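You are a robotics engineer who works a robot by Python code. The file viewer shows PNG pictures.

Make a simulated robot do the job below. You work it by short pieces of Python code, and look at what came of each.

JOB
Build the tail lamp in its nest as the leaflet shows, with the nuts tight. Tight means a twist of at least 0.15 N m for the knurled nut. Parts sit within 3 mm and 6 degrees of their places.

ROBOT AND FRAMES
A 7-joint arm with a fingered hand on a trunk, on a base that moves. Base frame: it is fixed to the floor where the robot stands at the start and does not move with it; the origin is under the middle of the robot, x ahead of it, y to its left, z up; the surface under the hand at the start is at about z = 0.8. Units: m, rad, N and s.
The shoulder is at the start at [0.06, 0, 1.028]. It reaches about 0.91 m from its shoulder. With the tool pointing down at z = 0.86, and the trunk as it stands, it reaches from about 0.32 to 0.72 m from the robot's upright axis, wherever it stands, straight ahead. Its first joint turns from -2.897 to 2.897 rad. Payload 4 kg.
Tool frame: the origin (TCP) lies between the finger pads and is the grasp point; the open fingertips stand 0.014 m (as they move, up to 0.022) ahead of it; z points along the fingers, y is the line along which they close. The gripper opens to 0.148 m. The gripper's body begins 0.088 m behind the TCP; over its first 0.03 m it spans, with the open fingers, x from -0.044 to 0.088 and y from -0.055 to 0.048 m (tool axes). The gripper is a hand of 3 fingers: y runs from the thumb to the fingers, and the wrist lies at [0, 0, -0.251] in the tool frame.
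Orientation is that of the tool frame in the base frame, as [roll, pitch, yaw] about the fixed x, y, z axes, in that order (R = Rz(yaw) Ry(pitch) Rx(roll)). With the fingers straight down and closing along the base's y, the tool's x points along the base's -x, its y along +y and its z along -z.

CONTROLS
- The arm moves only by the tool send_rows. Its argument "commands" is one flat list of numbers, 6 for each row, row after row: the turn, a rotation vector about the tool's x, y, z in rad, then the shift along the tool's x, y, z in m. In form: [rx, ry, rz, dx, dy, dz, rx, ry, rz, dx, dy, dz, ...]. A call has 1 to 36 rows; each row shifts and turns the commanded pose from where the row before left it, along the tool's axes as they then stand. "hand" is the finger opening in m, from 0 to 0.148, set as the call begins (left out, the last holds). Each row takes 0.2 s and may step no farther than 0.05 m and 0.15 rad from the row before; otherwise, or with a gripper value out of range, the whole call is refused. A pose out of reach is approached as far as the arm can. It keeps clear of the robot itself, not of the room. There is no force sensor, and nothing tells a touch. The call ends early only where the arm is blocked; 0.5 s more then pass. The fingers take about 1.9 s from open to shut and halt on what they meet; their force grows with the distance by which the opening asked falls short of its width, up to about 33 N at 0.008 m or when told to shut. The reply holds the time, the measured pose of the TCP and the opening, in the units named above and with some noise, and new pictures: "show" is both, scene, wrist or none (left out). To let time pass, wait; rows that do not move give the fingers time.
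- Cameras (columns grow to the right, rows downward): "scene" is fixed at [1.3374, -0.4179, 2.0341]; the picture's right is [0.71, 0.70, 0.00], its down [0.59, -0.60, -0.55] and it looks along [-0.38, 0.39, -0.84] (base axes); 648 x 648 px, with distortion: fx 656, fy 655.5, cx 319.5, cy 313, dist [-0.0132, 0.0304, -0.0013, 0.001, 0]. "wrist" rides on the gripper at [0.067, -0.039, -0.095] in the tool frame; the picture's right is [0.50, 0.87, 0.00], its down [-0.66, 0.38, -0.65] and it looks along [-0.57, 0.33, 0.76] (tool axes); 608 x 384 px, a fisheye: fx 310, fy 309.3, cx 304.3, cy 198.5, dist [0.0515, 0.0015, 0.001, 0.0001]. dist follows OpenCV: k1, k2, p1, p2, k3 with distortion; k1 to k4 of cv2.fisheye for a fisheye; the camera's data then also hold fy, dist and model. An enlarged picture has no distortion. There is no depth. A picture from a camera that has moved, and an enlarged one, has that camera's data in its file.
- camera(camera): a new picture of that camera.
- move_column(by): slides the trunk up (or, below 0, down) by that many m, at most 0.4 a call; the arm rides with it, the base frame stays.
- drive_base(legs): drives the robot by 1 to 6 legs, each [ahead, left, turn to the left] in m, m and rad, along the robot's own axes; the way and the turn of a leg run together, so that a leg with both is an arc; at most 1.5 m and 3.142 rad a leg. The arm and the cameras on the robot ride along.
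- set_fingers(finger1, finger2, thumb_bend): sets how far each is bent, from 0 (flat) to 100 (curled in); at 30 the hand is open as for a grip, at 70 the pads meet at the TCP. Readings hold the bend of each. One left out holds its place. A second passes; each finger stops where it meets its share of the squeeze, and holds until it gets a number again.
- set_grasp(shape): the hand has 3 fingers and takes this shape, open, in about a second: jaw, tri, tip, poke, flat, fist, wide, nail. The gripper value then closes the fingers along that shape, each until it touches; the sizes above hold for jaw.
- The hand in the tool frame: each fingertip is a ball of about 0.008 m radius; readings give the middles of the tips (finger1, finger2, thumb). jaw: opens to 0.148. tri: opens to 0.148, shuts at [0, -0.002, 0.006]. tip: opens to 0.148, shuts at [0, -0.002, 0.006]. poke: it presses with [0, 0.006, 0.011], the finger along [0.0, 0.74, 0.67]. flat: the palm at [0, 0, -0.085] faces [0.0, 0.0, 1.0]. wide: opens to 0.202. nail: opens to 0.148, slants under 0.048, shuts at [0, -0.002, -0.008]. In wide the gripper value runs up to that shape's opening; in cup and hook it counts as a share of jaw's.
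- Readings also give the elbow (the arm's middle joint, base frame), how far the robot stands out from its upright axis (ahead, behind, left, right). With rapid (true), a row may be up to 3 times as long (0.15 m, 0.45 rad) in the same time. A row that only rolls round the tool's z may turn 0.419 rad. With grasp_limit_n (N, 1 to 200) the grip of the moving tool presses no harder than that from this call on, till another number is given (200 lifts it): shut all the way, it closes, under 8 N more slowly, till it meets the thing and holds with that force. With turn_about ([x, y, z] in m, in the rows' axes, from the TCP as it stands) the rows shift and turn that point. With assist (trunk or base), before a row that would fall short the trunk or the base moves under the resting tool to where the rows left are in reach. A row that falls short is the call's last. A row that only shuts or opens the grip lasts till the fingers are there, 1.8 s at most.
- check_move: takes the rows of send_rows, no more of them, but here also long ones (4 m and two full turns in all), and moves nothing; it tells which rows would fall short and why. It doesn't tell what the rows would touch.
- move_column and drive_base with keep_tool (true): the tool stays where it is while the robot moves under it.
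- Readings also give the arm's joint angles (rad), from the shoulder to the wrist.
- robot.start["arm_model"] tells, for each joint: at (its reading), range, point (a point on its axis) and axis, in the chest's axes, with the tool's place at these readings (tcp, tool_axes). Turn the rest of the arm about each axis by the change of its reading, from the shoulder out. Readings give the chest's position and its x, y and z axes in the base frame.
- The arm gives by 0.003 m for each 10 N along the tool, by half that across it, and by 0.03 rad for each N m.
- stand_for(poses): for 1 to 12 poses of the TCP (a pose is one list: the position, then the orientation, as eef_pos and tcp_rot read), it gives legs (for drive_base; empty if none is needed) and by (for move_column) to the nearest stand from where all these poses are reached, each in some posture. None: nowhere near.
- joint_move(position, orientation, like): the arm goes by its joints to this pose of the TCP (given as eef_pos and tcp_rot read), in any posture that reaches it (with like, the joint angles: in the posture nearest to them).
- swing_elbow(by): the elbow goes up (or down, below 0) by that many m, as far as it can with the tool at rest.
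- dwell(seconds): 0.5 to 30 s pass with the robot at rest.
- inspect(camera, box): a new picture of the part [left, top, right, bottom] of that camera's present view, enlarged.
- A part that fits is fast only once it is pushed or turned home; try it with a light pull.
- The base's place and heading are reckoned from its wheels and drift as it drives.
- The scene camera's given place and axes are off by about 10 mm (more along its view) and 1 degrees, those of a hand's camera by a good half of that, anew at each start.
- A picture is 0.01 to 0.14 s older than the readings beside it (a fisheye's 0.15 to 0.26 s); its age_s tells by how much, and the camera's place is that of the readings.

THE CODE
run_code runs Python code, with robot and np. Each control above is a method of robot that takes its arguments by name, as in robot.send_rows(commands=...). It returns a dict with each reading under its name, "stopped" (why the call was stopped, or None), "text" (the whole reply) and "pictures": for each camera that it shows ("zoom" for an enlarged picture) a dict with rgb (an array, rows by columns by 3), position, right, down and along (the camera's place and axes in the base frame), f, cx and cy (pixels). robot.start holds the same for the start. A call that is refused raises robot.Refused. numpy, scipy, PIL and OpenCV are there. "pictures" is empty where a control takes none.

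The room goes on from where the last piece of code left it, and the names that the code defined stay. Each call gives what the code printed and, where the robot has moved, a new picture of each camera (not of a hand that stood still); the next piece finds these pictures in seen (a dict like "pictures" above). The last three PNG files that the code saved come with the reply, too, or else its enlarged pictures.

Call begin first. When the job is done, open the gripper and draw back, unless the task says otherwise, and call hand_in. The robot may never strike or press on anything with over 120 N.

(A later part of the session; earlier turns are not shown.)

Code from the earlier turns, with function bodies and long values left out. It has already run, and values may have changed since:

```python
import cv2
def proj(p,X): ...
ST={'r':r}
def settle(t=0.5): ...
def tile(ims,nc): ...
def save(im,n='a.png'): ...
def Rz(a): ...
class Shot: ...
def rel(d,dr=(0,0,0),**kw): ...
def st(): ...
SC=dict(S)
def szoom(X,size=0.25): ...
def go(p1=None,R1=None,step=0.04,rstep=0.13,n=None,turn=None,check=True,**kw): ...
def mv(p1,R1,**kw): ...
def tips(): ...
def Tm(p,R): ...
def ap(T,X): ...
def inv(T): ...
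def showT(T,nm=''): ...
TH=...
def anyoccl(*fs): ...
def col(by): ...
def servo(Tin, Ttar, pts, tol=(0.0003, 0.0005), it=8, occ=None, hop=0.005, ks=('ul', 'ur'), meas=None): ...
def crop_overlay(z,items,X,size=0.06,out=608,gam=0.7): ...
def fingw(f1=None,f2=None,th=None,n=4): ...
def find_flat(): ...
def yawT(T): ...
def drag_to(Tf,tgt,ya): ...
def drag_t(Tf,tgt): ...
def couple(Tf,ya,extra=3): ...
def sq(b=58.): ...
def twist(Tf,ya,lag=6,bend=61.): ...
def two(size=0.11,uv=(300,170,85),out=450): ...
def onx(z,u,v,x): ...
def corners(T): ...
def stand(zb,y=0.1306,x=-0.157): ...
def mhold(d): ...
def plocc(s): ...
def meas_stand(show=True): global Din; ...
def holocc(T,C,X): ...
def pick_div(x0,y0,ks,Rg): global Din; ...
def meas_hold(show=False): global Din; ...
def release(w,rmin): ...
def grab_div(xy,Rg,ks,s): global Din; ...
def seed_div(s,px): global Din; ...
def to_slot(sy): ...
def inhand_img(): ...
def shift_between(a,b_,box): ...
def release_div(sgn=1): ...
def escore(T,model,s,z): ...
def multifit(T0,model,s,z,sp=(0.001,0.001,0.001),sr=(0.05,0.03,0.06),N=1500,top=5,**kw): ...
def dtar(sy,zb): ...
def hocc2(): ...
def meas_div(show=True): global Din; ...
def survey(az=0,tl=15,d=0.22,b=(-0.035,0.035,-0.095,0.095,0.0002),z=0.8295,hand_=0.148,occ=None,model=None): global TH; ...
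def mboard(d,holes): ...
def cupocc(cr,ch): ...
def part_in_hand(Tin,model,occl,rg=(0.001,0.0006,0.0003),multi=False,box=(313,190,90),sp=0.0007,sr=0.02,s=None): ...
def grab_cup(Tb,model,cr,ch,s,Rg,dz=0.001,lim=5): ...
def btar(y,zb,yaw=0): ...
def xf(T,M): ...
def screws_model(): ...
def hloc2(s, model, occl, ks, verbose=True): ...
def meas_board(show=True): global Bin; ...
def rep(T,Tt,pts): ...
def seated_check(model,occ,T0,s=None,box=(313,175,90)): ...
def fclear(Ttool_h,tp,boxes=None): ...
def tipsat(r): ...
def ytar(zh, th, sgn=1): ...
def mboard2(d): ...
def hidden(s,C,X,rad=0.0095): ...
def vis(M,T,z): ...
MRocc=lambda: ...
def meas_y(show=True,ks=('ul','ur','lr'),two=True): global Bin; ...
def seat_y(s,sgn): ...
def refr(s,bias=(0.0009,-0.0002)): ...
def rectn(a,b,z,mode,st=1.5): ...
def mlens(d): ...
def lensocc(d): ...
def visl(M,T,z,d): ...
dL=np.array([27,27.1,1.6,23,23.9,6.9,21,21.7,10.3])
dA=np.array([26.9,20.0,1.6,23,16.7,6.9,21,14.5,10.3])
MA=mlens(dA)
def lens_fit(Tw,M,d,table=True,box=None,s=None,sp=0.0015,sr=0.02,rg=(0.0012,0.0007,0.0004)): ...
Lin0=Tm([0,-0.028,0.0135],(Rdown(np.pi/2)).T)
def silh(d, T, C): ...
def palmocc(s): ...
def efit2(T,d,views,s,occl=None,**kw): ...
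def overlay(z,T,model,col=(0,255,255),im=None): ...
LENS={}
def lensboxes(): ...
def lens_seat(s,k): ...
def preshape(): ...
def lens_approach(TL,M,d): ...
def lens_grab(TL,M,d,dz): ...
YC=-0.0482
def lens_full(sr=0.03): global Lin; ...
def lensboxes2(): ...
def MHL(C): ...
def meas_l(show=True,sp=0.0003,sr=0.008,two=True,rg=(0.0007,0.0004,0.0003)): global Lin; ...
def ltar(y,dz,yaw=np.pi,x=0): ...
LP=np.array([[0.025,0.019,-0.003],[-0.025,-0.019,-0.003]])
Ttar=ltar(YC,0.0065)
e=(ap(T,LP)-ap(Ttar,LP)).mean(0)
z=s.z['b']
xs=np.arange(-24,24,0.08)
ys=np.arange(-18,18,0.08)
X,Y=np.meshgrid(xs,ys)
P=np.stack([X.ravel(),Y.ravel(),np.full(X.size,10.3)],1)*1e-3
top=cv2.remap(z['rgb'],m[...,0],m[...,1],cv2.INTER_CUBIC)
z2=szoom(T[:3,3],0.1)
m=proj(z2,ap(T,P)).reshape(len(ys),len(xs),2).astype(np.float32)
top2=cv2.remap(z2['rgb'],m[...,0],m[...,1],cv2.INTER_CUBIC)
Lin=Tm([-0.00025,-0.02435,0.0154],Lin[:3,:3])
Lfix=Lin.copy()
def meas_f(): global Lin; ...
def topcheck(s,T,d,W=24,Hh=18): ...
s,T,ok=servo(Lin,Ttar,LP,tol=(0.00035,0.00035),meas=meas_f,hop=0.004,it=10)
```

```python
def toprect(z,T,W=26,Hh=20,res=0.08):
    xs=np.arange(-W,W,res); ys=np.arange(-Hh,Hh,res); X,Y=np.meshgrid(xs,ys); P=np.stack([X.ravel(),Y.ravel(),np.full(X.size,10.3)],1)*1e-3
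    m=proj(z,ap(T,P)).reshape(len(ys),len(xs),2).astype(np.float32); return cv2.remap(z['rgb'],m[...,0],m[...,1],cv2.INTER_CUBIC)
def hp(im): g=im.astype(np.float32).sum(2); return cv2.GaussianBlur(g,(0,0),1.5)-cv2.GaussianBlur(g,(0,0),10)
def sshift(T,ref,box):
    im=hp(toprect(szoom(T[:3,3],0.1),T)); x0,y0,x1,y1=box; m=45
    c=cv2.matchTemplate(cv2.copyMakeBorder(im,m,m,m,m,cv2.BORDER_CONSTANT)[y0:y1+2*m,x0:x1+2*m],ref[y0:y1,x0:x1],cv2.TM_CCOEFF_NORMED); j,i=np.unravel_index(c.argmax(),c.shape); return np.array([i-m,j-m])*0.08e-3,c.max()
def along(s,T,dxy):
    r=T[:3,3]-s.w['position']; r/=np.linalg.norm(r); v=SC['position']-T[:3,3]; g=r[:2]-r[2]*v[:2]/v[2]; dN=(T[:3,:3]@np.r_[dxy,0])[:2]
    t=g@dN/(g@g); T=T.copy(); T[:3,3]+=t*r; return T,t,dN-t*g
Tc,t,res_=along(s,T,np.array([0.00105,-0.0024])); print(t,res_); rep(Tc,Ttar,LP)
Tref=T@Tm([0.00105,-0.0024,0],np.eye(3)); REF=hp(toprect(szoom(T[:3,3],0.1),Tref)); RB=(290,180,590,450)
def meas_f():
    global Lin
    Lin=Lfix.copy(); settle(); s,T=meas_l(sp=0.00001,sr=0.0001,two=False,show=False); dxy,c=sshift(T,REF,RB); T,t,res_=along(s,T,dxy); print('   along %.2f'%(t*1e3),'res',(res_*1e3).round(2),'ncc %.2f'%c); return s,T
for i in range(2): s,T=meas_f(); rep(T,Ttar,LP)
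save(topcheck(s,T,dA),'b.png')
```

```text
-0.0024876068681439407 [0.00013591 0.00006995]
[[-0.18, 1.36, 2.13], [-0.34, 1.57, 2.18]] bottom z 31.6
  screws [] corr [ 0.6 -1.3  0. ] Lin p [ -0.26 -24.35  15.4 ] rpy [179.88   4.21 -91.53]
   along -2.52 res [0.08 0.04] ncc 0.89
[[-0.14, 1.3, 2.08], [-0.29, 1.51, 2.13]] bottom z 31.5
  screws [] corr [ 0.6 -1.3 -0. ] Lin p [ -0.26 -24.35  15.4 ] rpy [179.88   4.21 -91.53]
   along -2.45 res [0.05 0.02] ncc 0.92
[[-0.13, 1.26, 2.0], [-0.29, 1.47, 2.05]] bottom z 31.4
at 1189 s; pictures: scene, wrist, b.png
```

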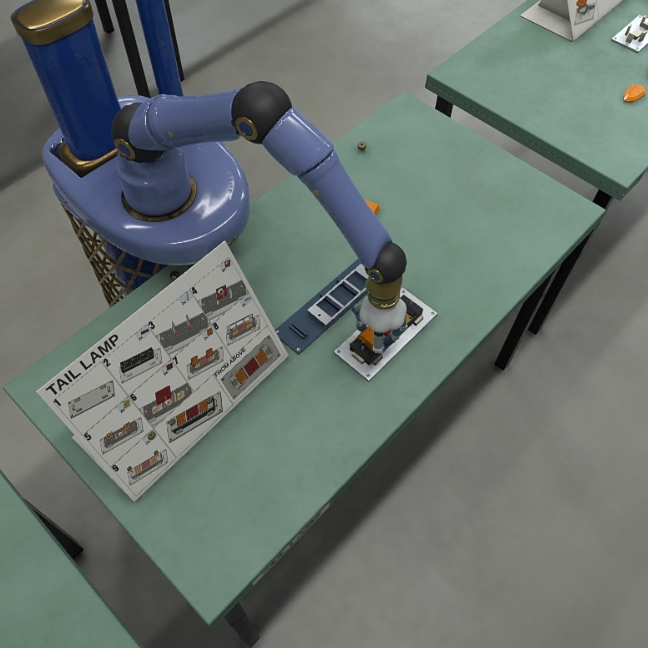

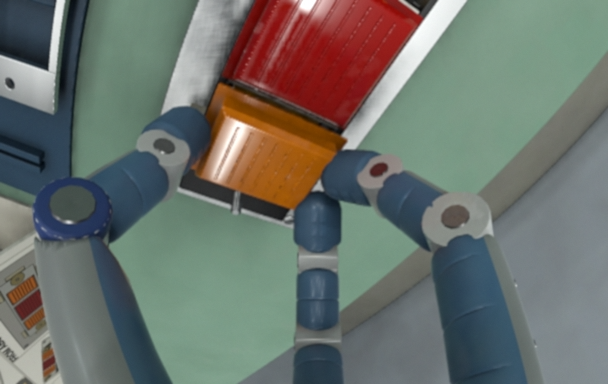

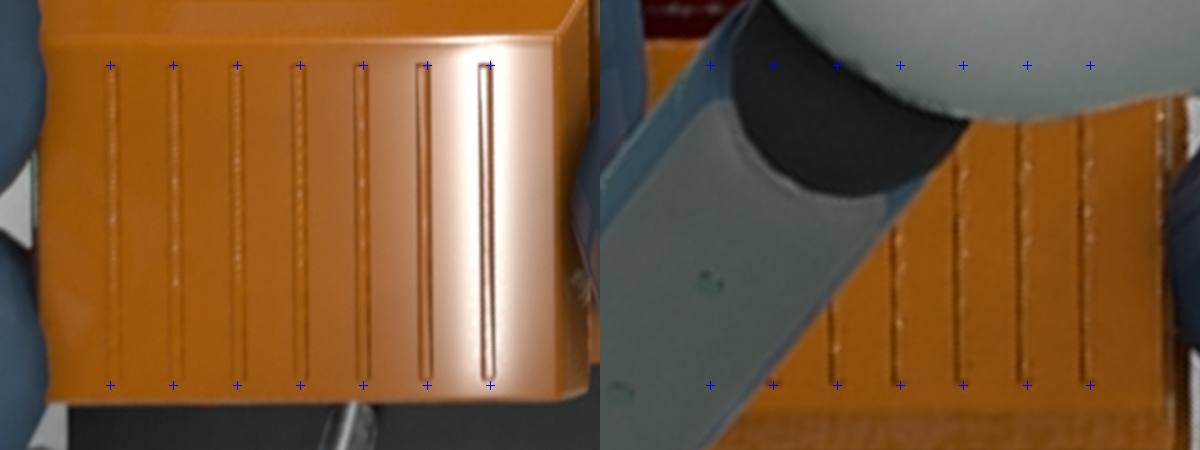

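```python
Ttar=ltar(YC,0.007)
s,T,ok=servo(Lin,Ttar,LP,tol=(0.00035,0.00035),meas=meas_f,hop=0.004,it=10); print(ok); st(); save(topcheck(s,T,dA),'b.png')
```

```text
screws [] corr [ 0.6 -1.3 -0. ] Lin p [ -0.26 -24.35  15.4 ] rpy [179.88   4.21 -91.53]
   along -2.52 res [0.08 0.04] ncc 0.92
0 e [[-0.13, 1.26, 1.53], [-0.29, 1.47, 1.58]] [0.1 0.  0.2]
  screws [] corr [ 0.9 -0.5 -1.9] Lin p [ -0.25 -24.35  15.4 ] rpy [179.88   4.21 -91.53]
   along -2.96 res [0.23 0.12] ncc 0.77
1 e [[0.24, -0.13, -0.53], [0.35, -0.28, -0.29]] [-0.1 -0.3 -0.2]
True
t 1192.4 p [ 23.1 -50.5 855.2] err [ 2.1 -1.2  0.7] [ 0. -4. -2.] w 0.0443 q [-0.269, 0.932, -0.059, 1.468, 0.042, 0.665, 0.215] chest 1.146
at 1192 s; pictures: scene, wrist, b.png
```

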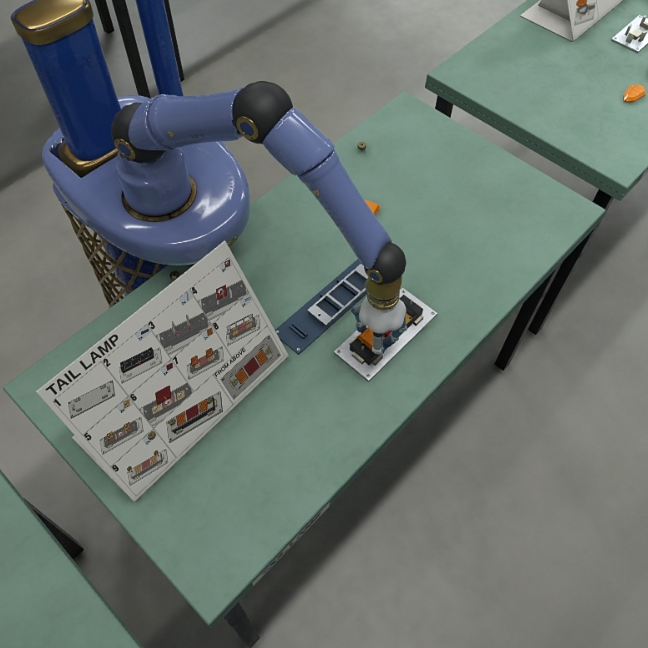

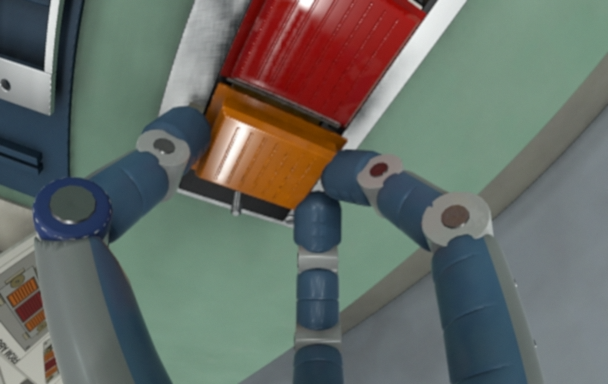

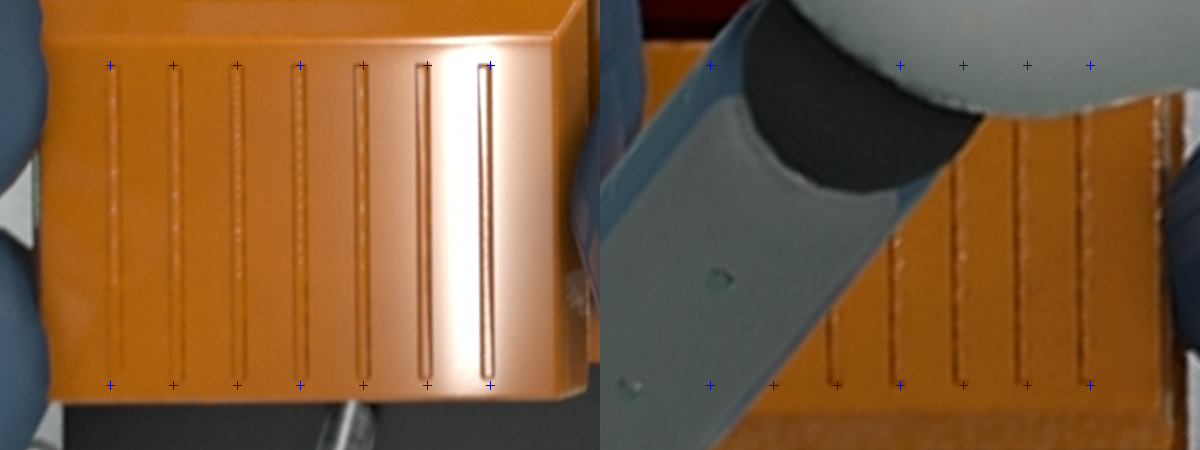

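```python
T0=ltar(YC,0)
for dz in [0.003,0.002,0.0015]:
    col(-dz); s,T=meas_f(); rep(T,T0,LP)
st(); z2=szoom(T[:3,3],0.1); save(tile([overlay(s.z['b'],T0,silh(dA,T0,s.w['position'])),crop_overlay(z2,[(T0,[]),(T0,silh(dA,T0,z2['position']))],T0[:3,3],0.09)],2))
```

```text
screws [] corr [ 0.9 -1.  -0. ] Lin p [ -0.26 -24.35  15.4 ] rpy [179.88   4.21 -91.53]
   along -1.06 res [-0.05 -0.02] ncc 0.78
[[0.49, 0.33, 3.83], [0.78, -0.05, 4.07]] bottom z 26.9
  screws [] corr [ 1.2 -0.5  0.3] Lin p [ -0.25 -24.35  15.4 ] rpy [179.88   4.21 -91.53]
   along -1.87 res [0.03 0.01] ncc 0.78
[[0.46, 0.17, 1.59], [0.69, -0.14, 1.83]] bottom z 24.6
  screws [] corr [ 1.5 -0.9 -0.6] Lin p [ -0.25 -24.35  15.4 ] rpy [179.88   4.21 -91.53]
   along -1.56 res [0.28 0.14] ncc 0.75
[[0.1, -0.31, 0.08], [0.25, -0.52, 0.34]] bottom z 23.1
t 1197.3 p [ 21.5 -49.2 848.1] err [0.4 0.1 0.1] [ 0. -4.  0.] w 0.0438 q [-0.265, 0.927, -0.052, 1.47, 0.033, 0.67, 0.222] chest 1.1368
at 1197 s; pictures: scene, wrist, a.png
```

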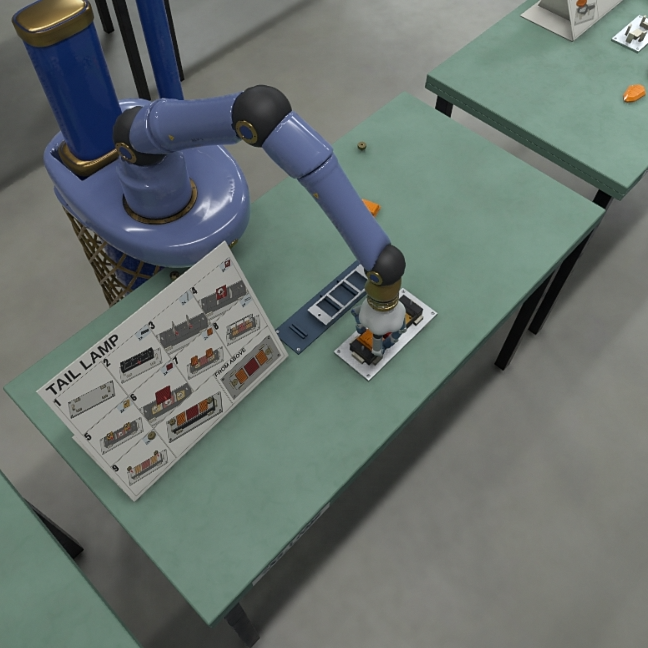

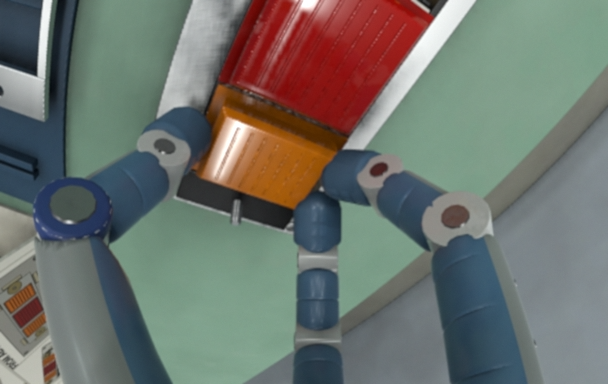

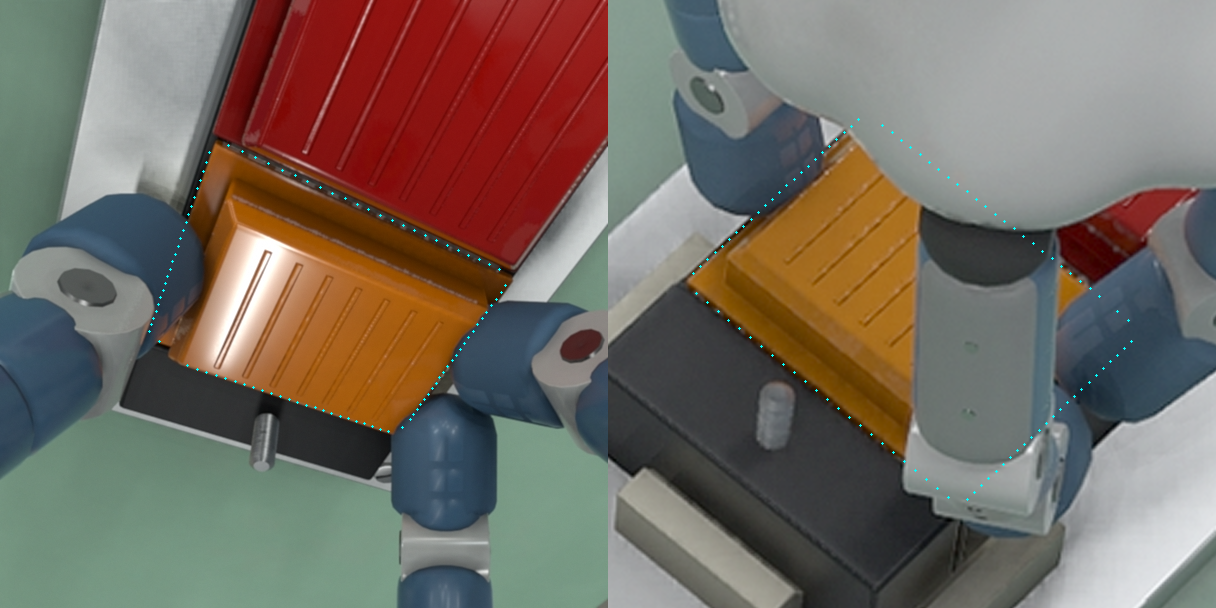

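```python
fingw(th=41); rel([0.002,0,0.001]); tips()
rel([0,0,0.012],step=0.003); rel([0,0,0.04]); col(1.1515-ST['r']['chest position'][2])
LENS['a1']=(T0,dA)
s=survey(occ=anyoccl(hocc2(),*lensboxes()),z=0.8315)
Lsave=dict(LENS); save(tile(lens_seat(s,'a1')+lens_seat(s,'r'),2),'b.png')
```

```text
[68.0, 69.0, 42.0] [[10.1, 3.8, 6.6], [-8.2, 5.2, 6.7], [0.5, -62.6, 5.4]]
w 0.053 [68.0, 69.0, 42.0] r [10.8  9.7 62.6] z [6.6 6.7 5.4]
loc ['n1', 'n2', 'n3', 'n4'] rms 0.01 corr [ 1.  -1.1 -0.2 -0.  -0.2 -0.9]
efit n 184 med 0.015 sd [0.02 0.02 0.02 0.2  0.2  0.34]
housing p [ -0.47  -0.44 807.49] rpy [-0.    0.    0.02]
a1 in housing p [ -0.23 -48.08  24.52] rpy [   0.19   -0.15 -179.99]
r in housing p [-0.15  0.34 24.38] rpy [ -1.34   0.1  179.68]
at 1207 s; pictures: scene, wrist, a.png, b.png
```

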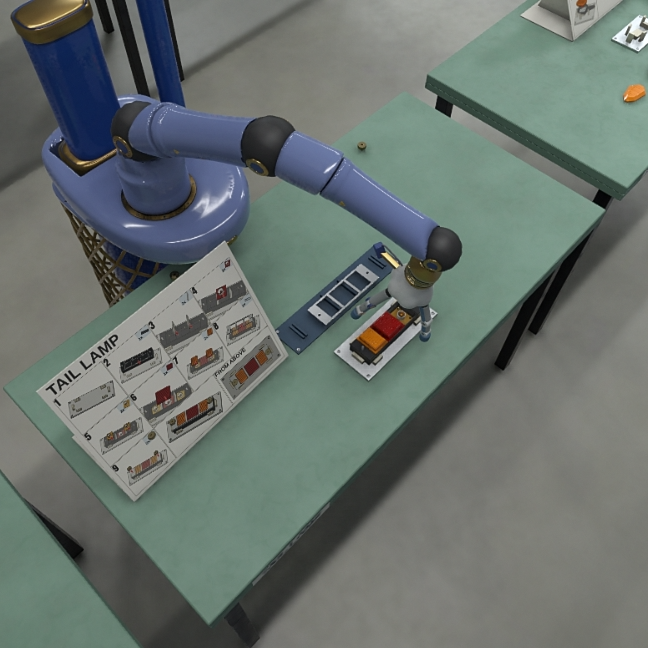

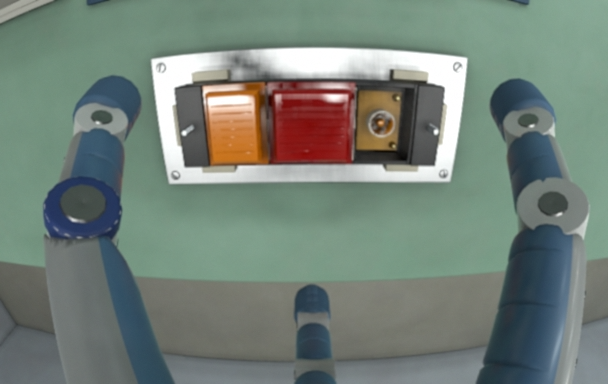

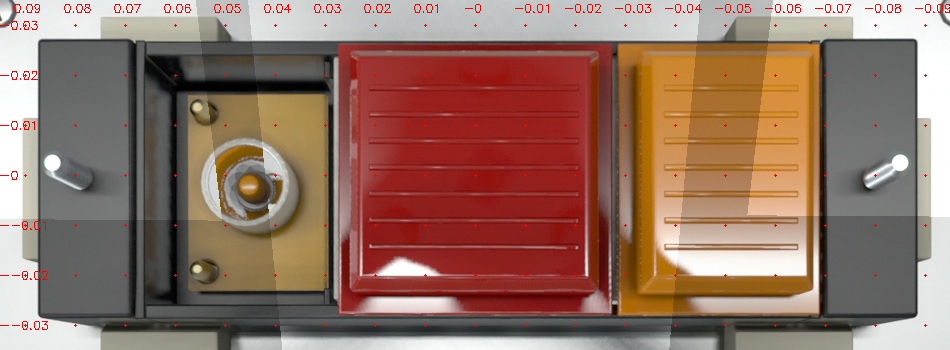

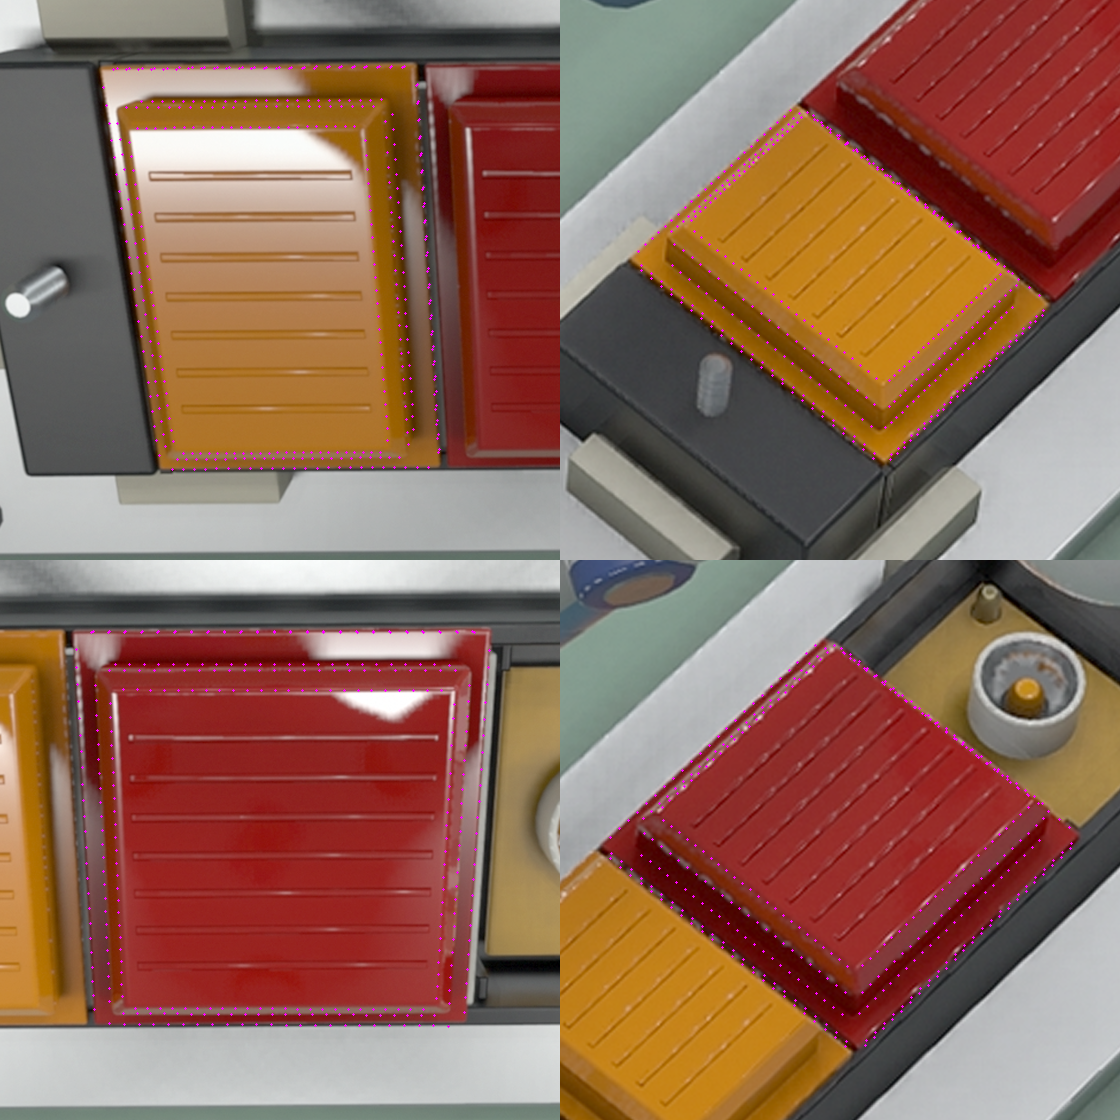

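```python
LENS['r']=(TH@Tm([-0.0001,0.0003,0.0244],Rz(np.pi)),dL)
rel([-0.03,0.03,0.04],hand=0.0)
TA=Tm([-0.267,0.241,0.8044],Rz(np.radians(197.5))); Tt=TA@inv(Lin0)
mv(Tt[:3,3]+[0,0,0.10],Tt[:3,:3]); preshape(); go(Tt[:3,3]+[0,0,0.04],Tt[:3,:3]); settle()
s=Shot(); s.zoom('b',TA[:3,3],0.09); TA=multifit(TA,MA,s,s.z['b'],sp=(0.002,0.002,0.0002),sr=(0.001,0.001,0.05),occl=lensocc(dA)); showT(TA,'ol1')
s,TA,Tin=lens_approach(TA,MA,dA); st()
```

```text
w 0.0 [69.0, 69.0, 70.0] r [8.  7.6 8.4] z [7.7 7.5 7.4]
[69.0, 69.0, 54.0] [[8.2, 5.6, 6.4], [-8.9, 4.3, 5.8], [0.6, -35.9, 5.8]]
[69.0, 69.0, 47.0] [[8.2, 5.6, 6.4], [-8.9, 4.3, 5.8], [-0.2, -51.2, 6.3]]
[69.0, 69.0, 42.0] [[8.2, 5.6, 6.4], [-8.9, 4.3, 5.8], [0.3, -63.1, 5.6]]
scores [6.9, 6.87, 6.86, 6.84, 6.82]
ol1 p [-267.1   240.44  804.87] rpy [  -0.02    0.   -162.68]
lens in tool p [  2.03 -28.85  32.49] rpy [179.78   0.   -89.47]
lens in tool p [ -1.72 -26.39  22.02] rpy [-179.9     0.01  -90.29]
t 1226.0 p [-242.5  249.2  826.2] err [-0.8 -0.9 -1.2] [-1. -1. -0.] w 0.0533 q [-0.958, 0.915, 0.04, 1.641, -0.054, 0.586, 0.717] chest 1.1494
at 1226 s; pictures: scene, wrist, a.png
```

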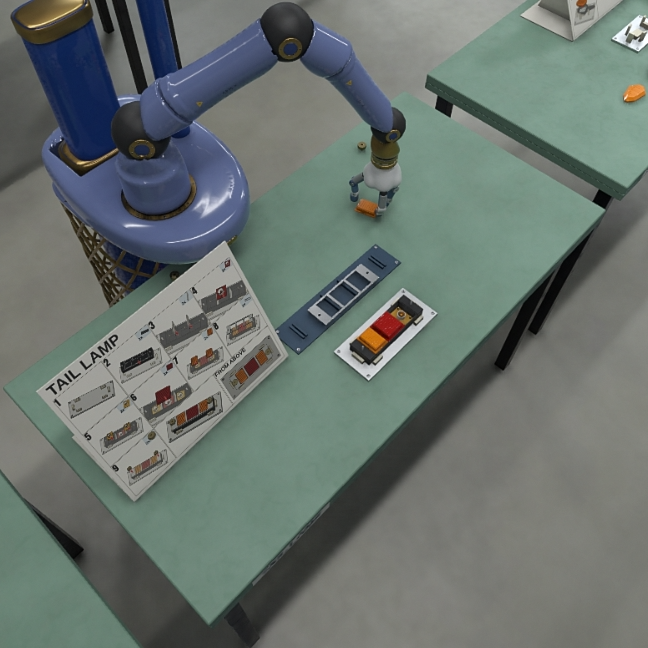

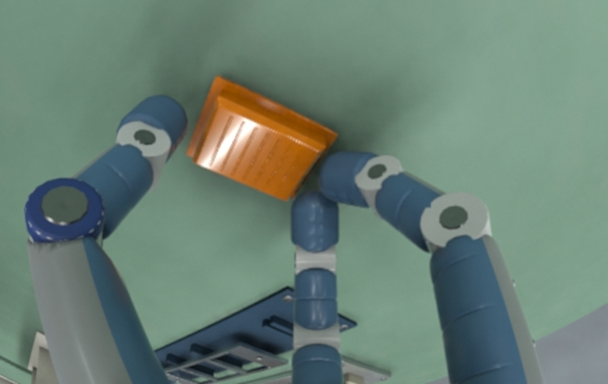

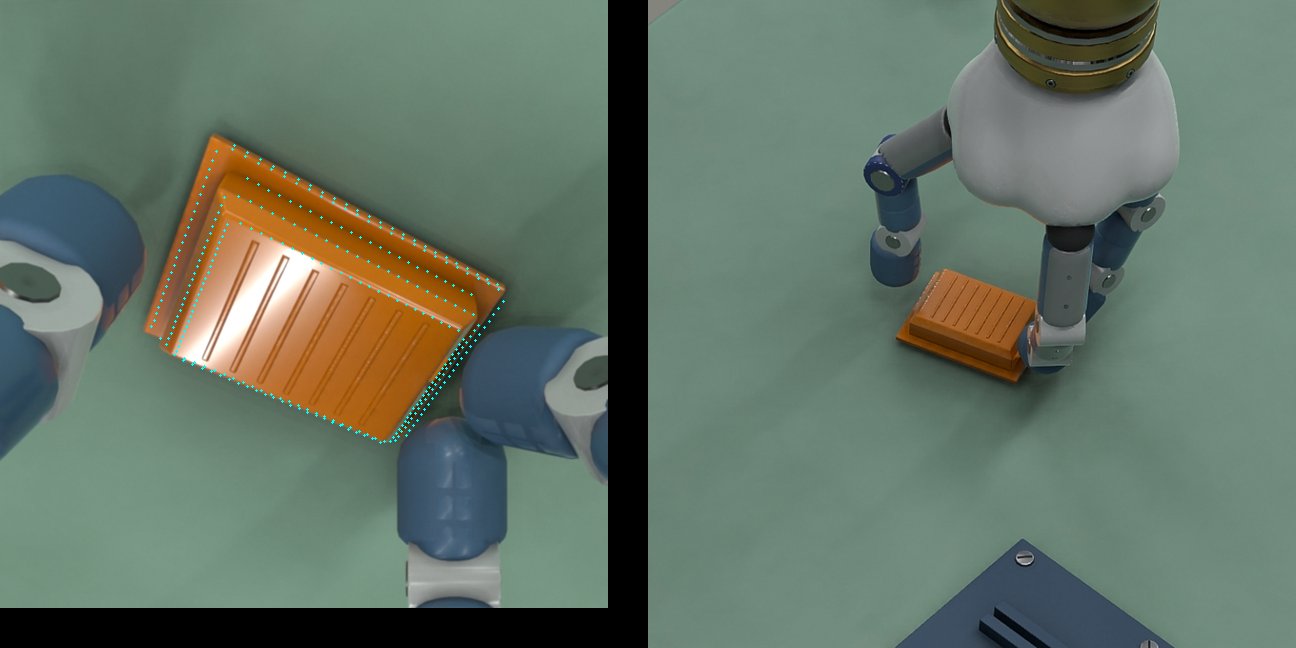

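```python
def lens_fit(Tw,M,d,table=True,box=None,s=None,sp=0.0015,sr=0.02,rg=None):
    s=s or Shot(); s.zoom('b',Tw[:3,3]+[0,0,0.004],0.09); z=s.z['b']
    T=multifit(Tw,M,s,z,sp=(sp*.8,sp*.8,0.0005 if table else sp*.6),sr=(0.002,0.002,sr) if table else (sr,)*3,N=900,top=4,occl=lensocc(d))
    Tin=inv(Tm(s.p,s.R))@T; showT(Tin,'lens in tool'); return s,z,T,Tin
s,z,TA,Tin=lens_fit(TA,MA,dA); Tt=TA@inv(Lin0); e=Tt[:3,3]-s.p; print(e*1e3); rel([e[0],e[1],0])
Tpick,Lin=lens_grab(TA,MA,dA,Tin[2,3]-0.0122)
```

```text
scores [6.85, 6.83, 6.83, 6.82]
lens in tool p [ -0.81 -27.55  20.97] rpy [-179.87   -0.03  -90.53]
[ 0.56378338 -0.35069072 -7.46022268]
scores [6.86, 6.85, 6.8, 6.77]
lens in tool p [ -0.2  -28.09  13.47] rpy [-179.78    0.01  -90.55]
[68.0, 68.0, 45.0] 0.0459 [[8.2, 6.1, 7.0], [-9.1, 6.1, 6.0], [0.7, -53.8, 6.9]]
[67.0, 68.0, 46.0] 0.0459 [[11.1, 6.8, 6.3], [-9.2, 6.9, 7.3], [0.6, -52.6, 6.2]]
[68.0, 68.0, 45.0] 0.0463 [[9.4, 6.2, 6.5], [-9.5, 6.1, 7.0], [-0.1, -54.9, 6.8]]
scores [6.9, 6.88, 6.88, 6.67]
lens in tool p [ -1.97 -25.88  14.67] rpy [-179.73    0.1   -91.4 ]
w 0.0464 [68.0, 68.0, 45.0] r [11.3 11.3 54.9] z [6.5 7.  6.8]
scores [7.05, 7.03, 6.82, 6.53]
lens in tool p [ -0.9  -26.38  13.75] rpy [-178.57    3.39  -89.29]
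at 1237 s; pictures: scene, wrist, a.png
```

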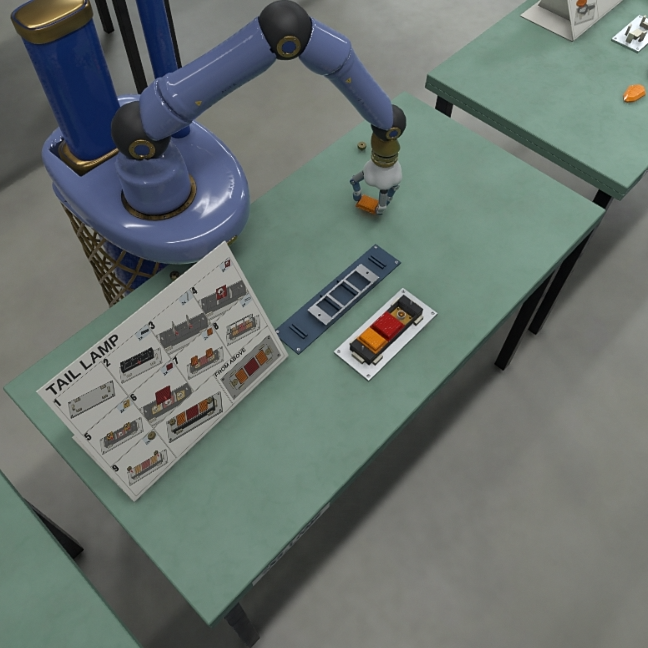

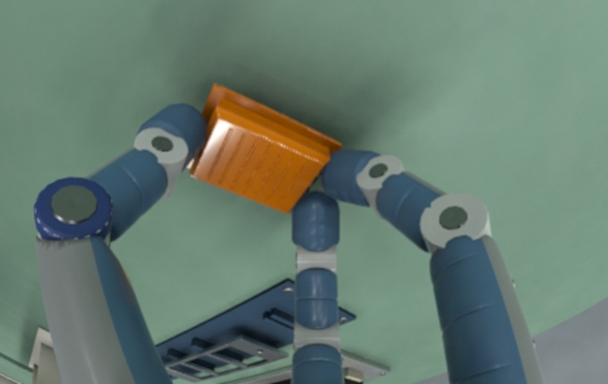

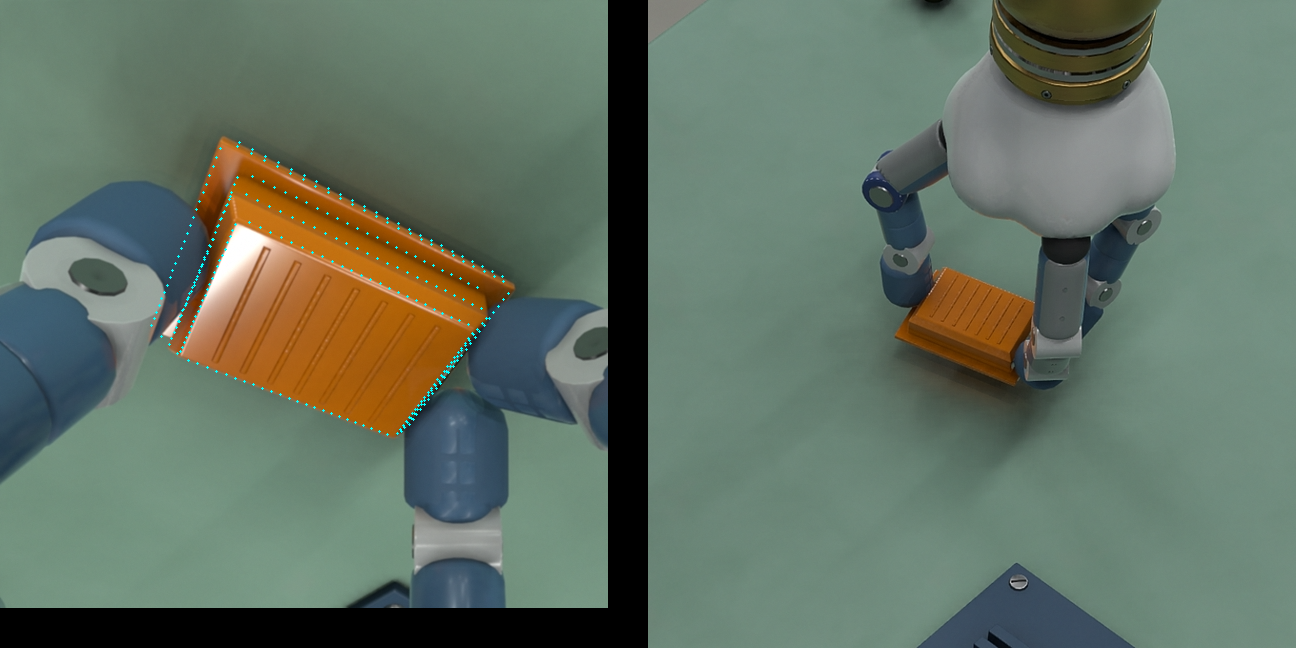

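```python
rel([0,0,0.08],step=0.02)
YC=0.0484; Tt=ltar(YC,0.028)@inv(Lin)
mv(Tt[:3,3]+[0,0,0.04],Tt[:3,:3],step=0.03); go(Tt[:3,3],Tt[:3,:3],step=0.02); settle(); tips(); st()
LD=dict(d=dA,more=lensboxes(),l=(205,240,50))
s,T=lens_full(); save(topcheck(s,T,dA),'b.png')
```

```text
w 0.0461 [68.0, 68.0, 45.0] r [11.  10.2 54.9] z [7.1 7.  6.8]
t 1242.9 p [ 25.3  49.7 874.2] err [ 0.2  0.9 -0.8] [ 2. -4. -2.] w 0.0461 q [-0.391, 0.981, -0.01, 1.293, 0.014, 0.801, 0.347] chest 1.1494
  screws ['n3'] corr [ 0.5 -0.6  0.3] Lin p [ -1.04 -26.33  13.8 ] rpy [-178.57    3.39  -89.29]
scores [6.66, 6.61, 6.59, 6.24, 6.23]
   wrist only p [ -0.64 -26.55  13.19] rpy [-179.35    3.1   -90.13]
efit n 353 med 0.061 sd [0.04 0.05 0.04 4.73 3.   1.67]
in hand p [ -0.71 -26.48  13.36] rpy [179.55   1.83 -89.96]
at 1243 s; pictures: scene, wrist, a.png, b.png
```

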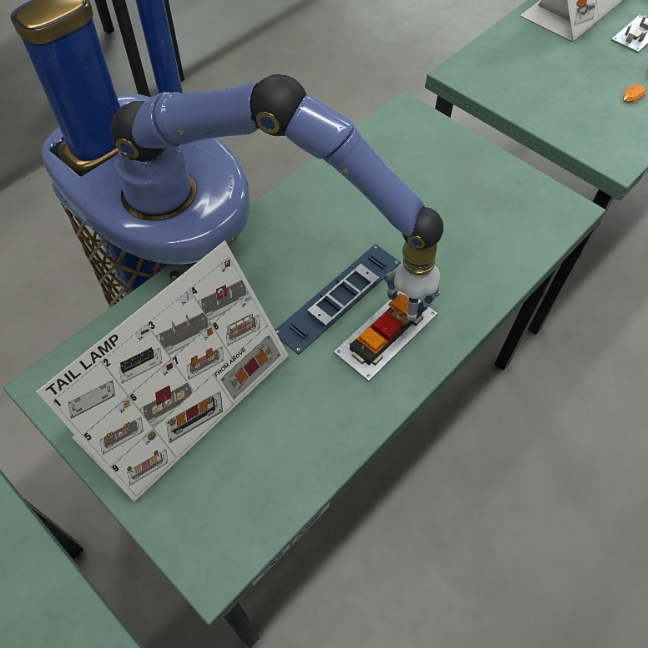

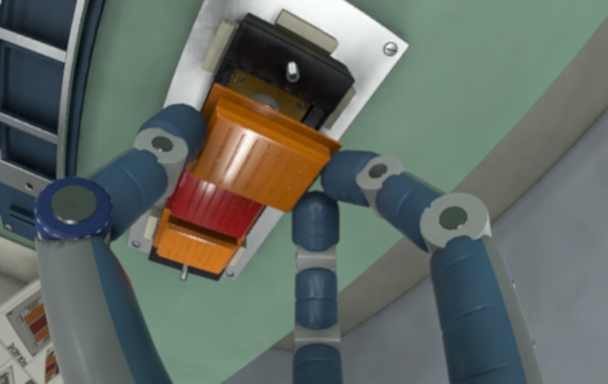

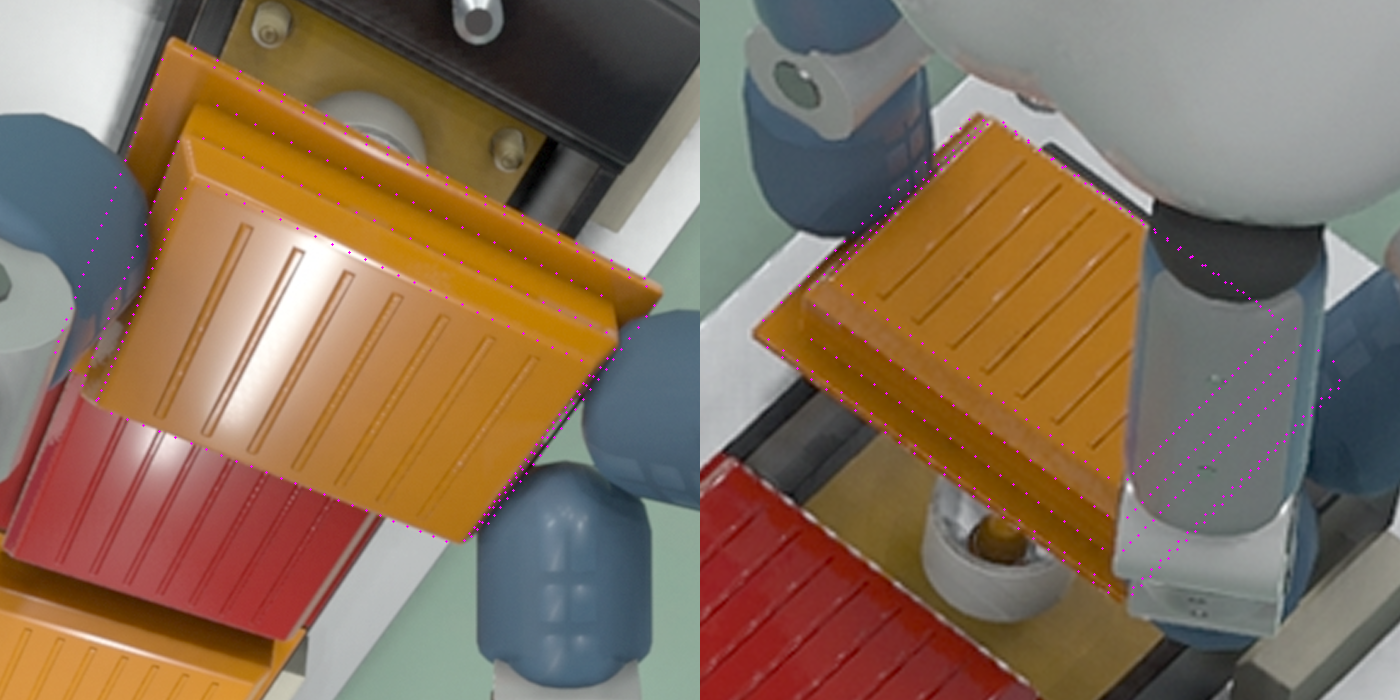

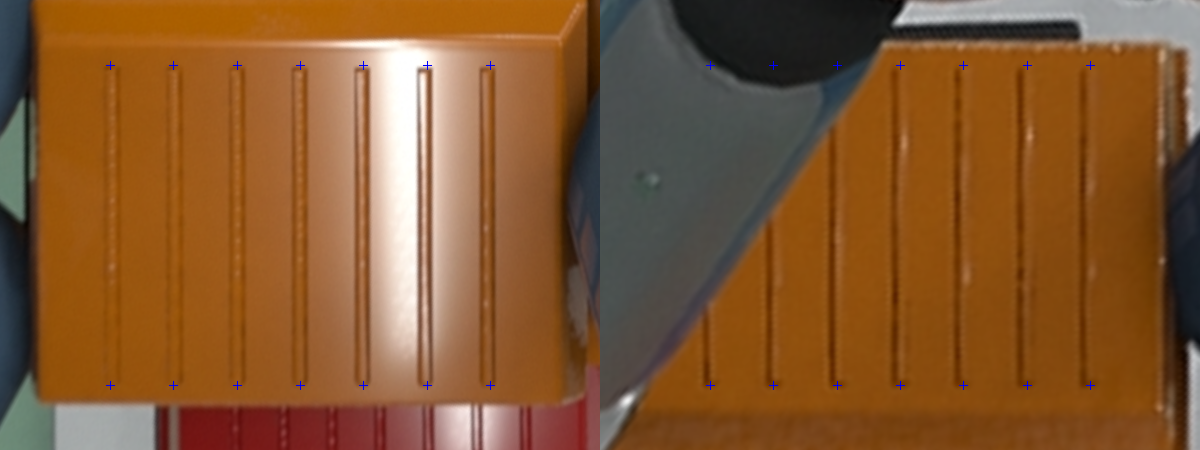

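```python
Lfix=Lin.copy(); REF=hp(toprect(szoom(T[:3,3],0.1),T)); RB=(270,100,590,450)
def ltar(y,dz,yaw=np.pi,x=0): return TH@Tm([x,y,0.0244+dz],Rz(yaw))
col(-0.007); Ttar=ltar(YC,0.007); Tt=Ttar@inv(Lin); go(Tt[:3,3]+[-0.0006,0,0.006],Tt[:3,:3],step=0.006)
s,T=meas_f(); rep(T,Ttar,LP); e=(ap(T,LP)-ap(Ttar,LP)).mean(0); assert np.abs(e[:2]).max()<0.003
rel(-e,step=0.004)
s,T,ok=servo(Lin,Ttar,LP,tol=(0.00035,0.00035),meas=meas_f,hop=0.004,it=10); print(ok); st(); save(topcheck(s,T,dA),'b.png')
```

```text
screws ['n3'] corr [ 0.6 -0.6 -0.3] Lin p [ -0.71 -26.48  13.36] rpy [179.55   1.83 -89.96]
   along -0.95 res [0.18 0.08] ncc 0.82
[[0.05, 0.02, 6.16], [-0.04, 0.14, 6.07]] bottom z 36.2
  screws ['n3'] corr [ 0.3 -0.9 -0.1] Lin p [ -0.7  -26.48  13.36] rpy [179.55   1.83 -89.96]
   along -0.59 res [0.1  0.04] ncc 0.81
0 e [[-0.05, -0.15, -0.57], [-0.12, -0.06, -0.64]] [0.1 0.2 0.1]
True
t 1247.8 p [ 25.4  49.6 852. ] err [ 0.4  0.9 -1. ] [2. 1. 3.] w 0.0461 q [-0.408, 1.045, -0.026, 1.223, 0.01, 0.848, 0.368] chest 1.1454
at 1248 s; pictures: scene, wrist, b.png
```

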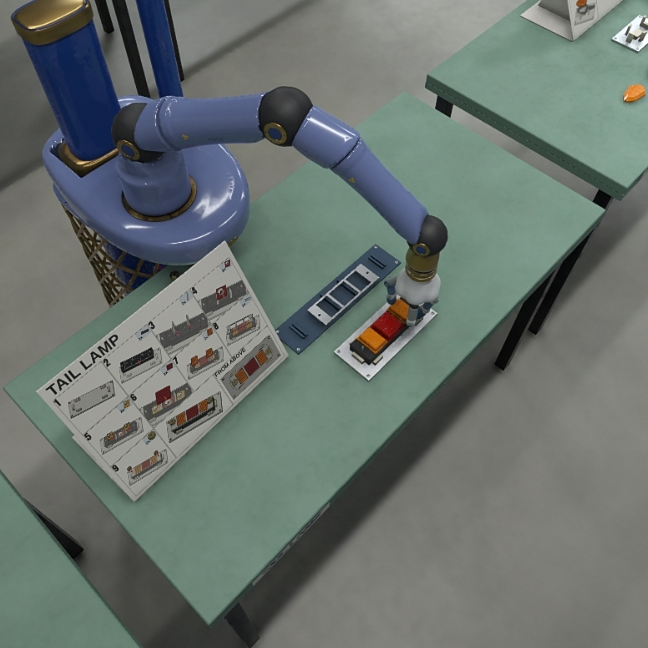

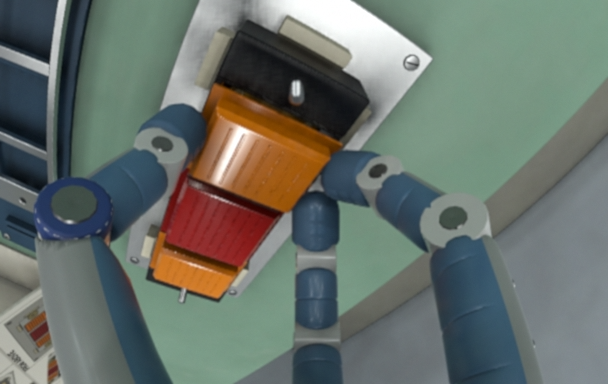

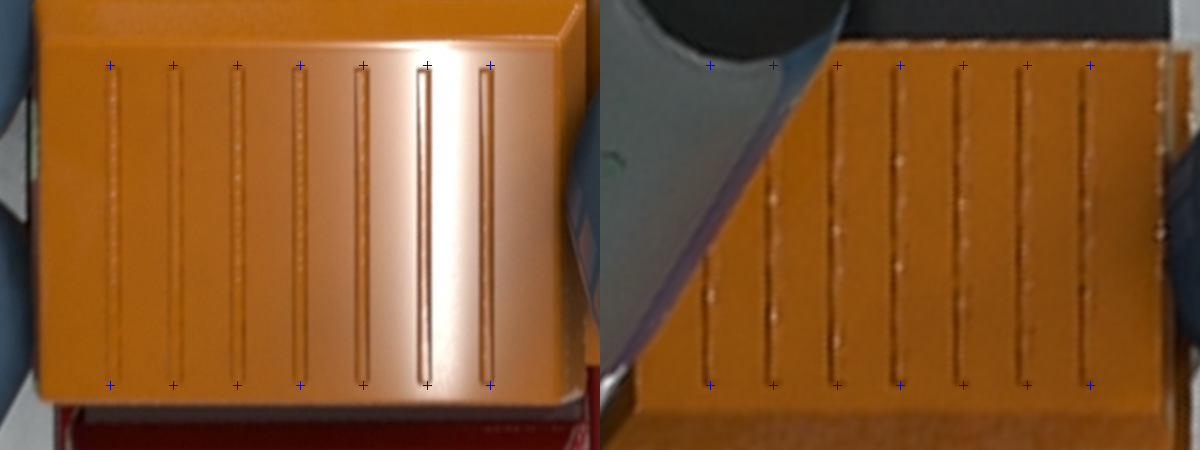

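```python
T0=ltar(YC,0)
for dz in [0.003,0.002,0.0015]:
    col(-dz); s,T=meas_f(); rep(T,T0,LP)
st(); z2=szoom(T[:3,3],0.1); save(tile([overlay(s.z['b'],T0,silh(dA,T0,s.w['position'])),crop_overlay(z2,[(T0,[]),(T0,silh(dA,T0,z2['position']))],T0[:3,3],0.09)],2))
```

```text
screws ['n3'] corr [ 0.8 -0.7  0.3] Lin p [ -0.71 -26.48  13.36] rpy [179.55   1.83 -89.96]
   along -0.39 res [0.01 0.01] ncc 0.82
[[0.07, -0.04, 3.17], [-0.01, 0.07, 3.13]] bottom z 26.3
  screws ['n3'] corr [ 0.5 -0.3 -0.6] Lin p [ -0.71 -26.48  13.36] rpy [179.55   1.83 -89.96]
   along -0.10 res [-0.04 -0.02] ncc 0.86
[[-0.11, -0.03, 1.18], [-0.2, 0.08, 1.11]] bottom z 24.2
  screws ['n3'] corr [ 0.9 -0.9  0.1] Lin p [ -0.72 -26.48  13.36] rpy [179.55   1.83 -89.96]
   along -0.32 res [-0.02 -0.01] ncc 0.82
[[-0.04, 0.05, 0.34], [-0.13, 0.16, 0.28]] bottom z 23.4
t 1252.9 p [ 24.6  49.9 846.1] err [-0.4  1.2 -0.4] [2. 1. 3.] w 0.0461 q [-0.412, 1.049, -0.033, 1.222, 0.017, 0.846, 0.365] chest 1.1413
at 1253 s; pictures: scene, wrist, a.png
```

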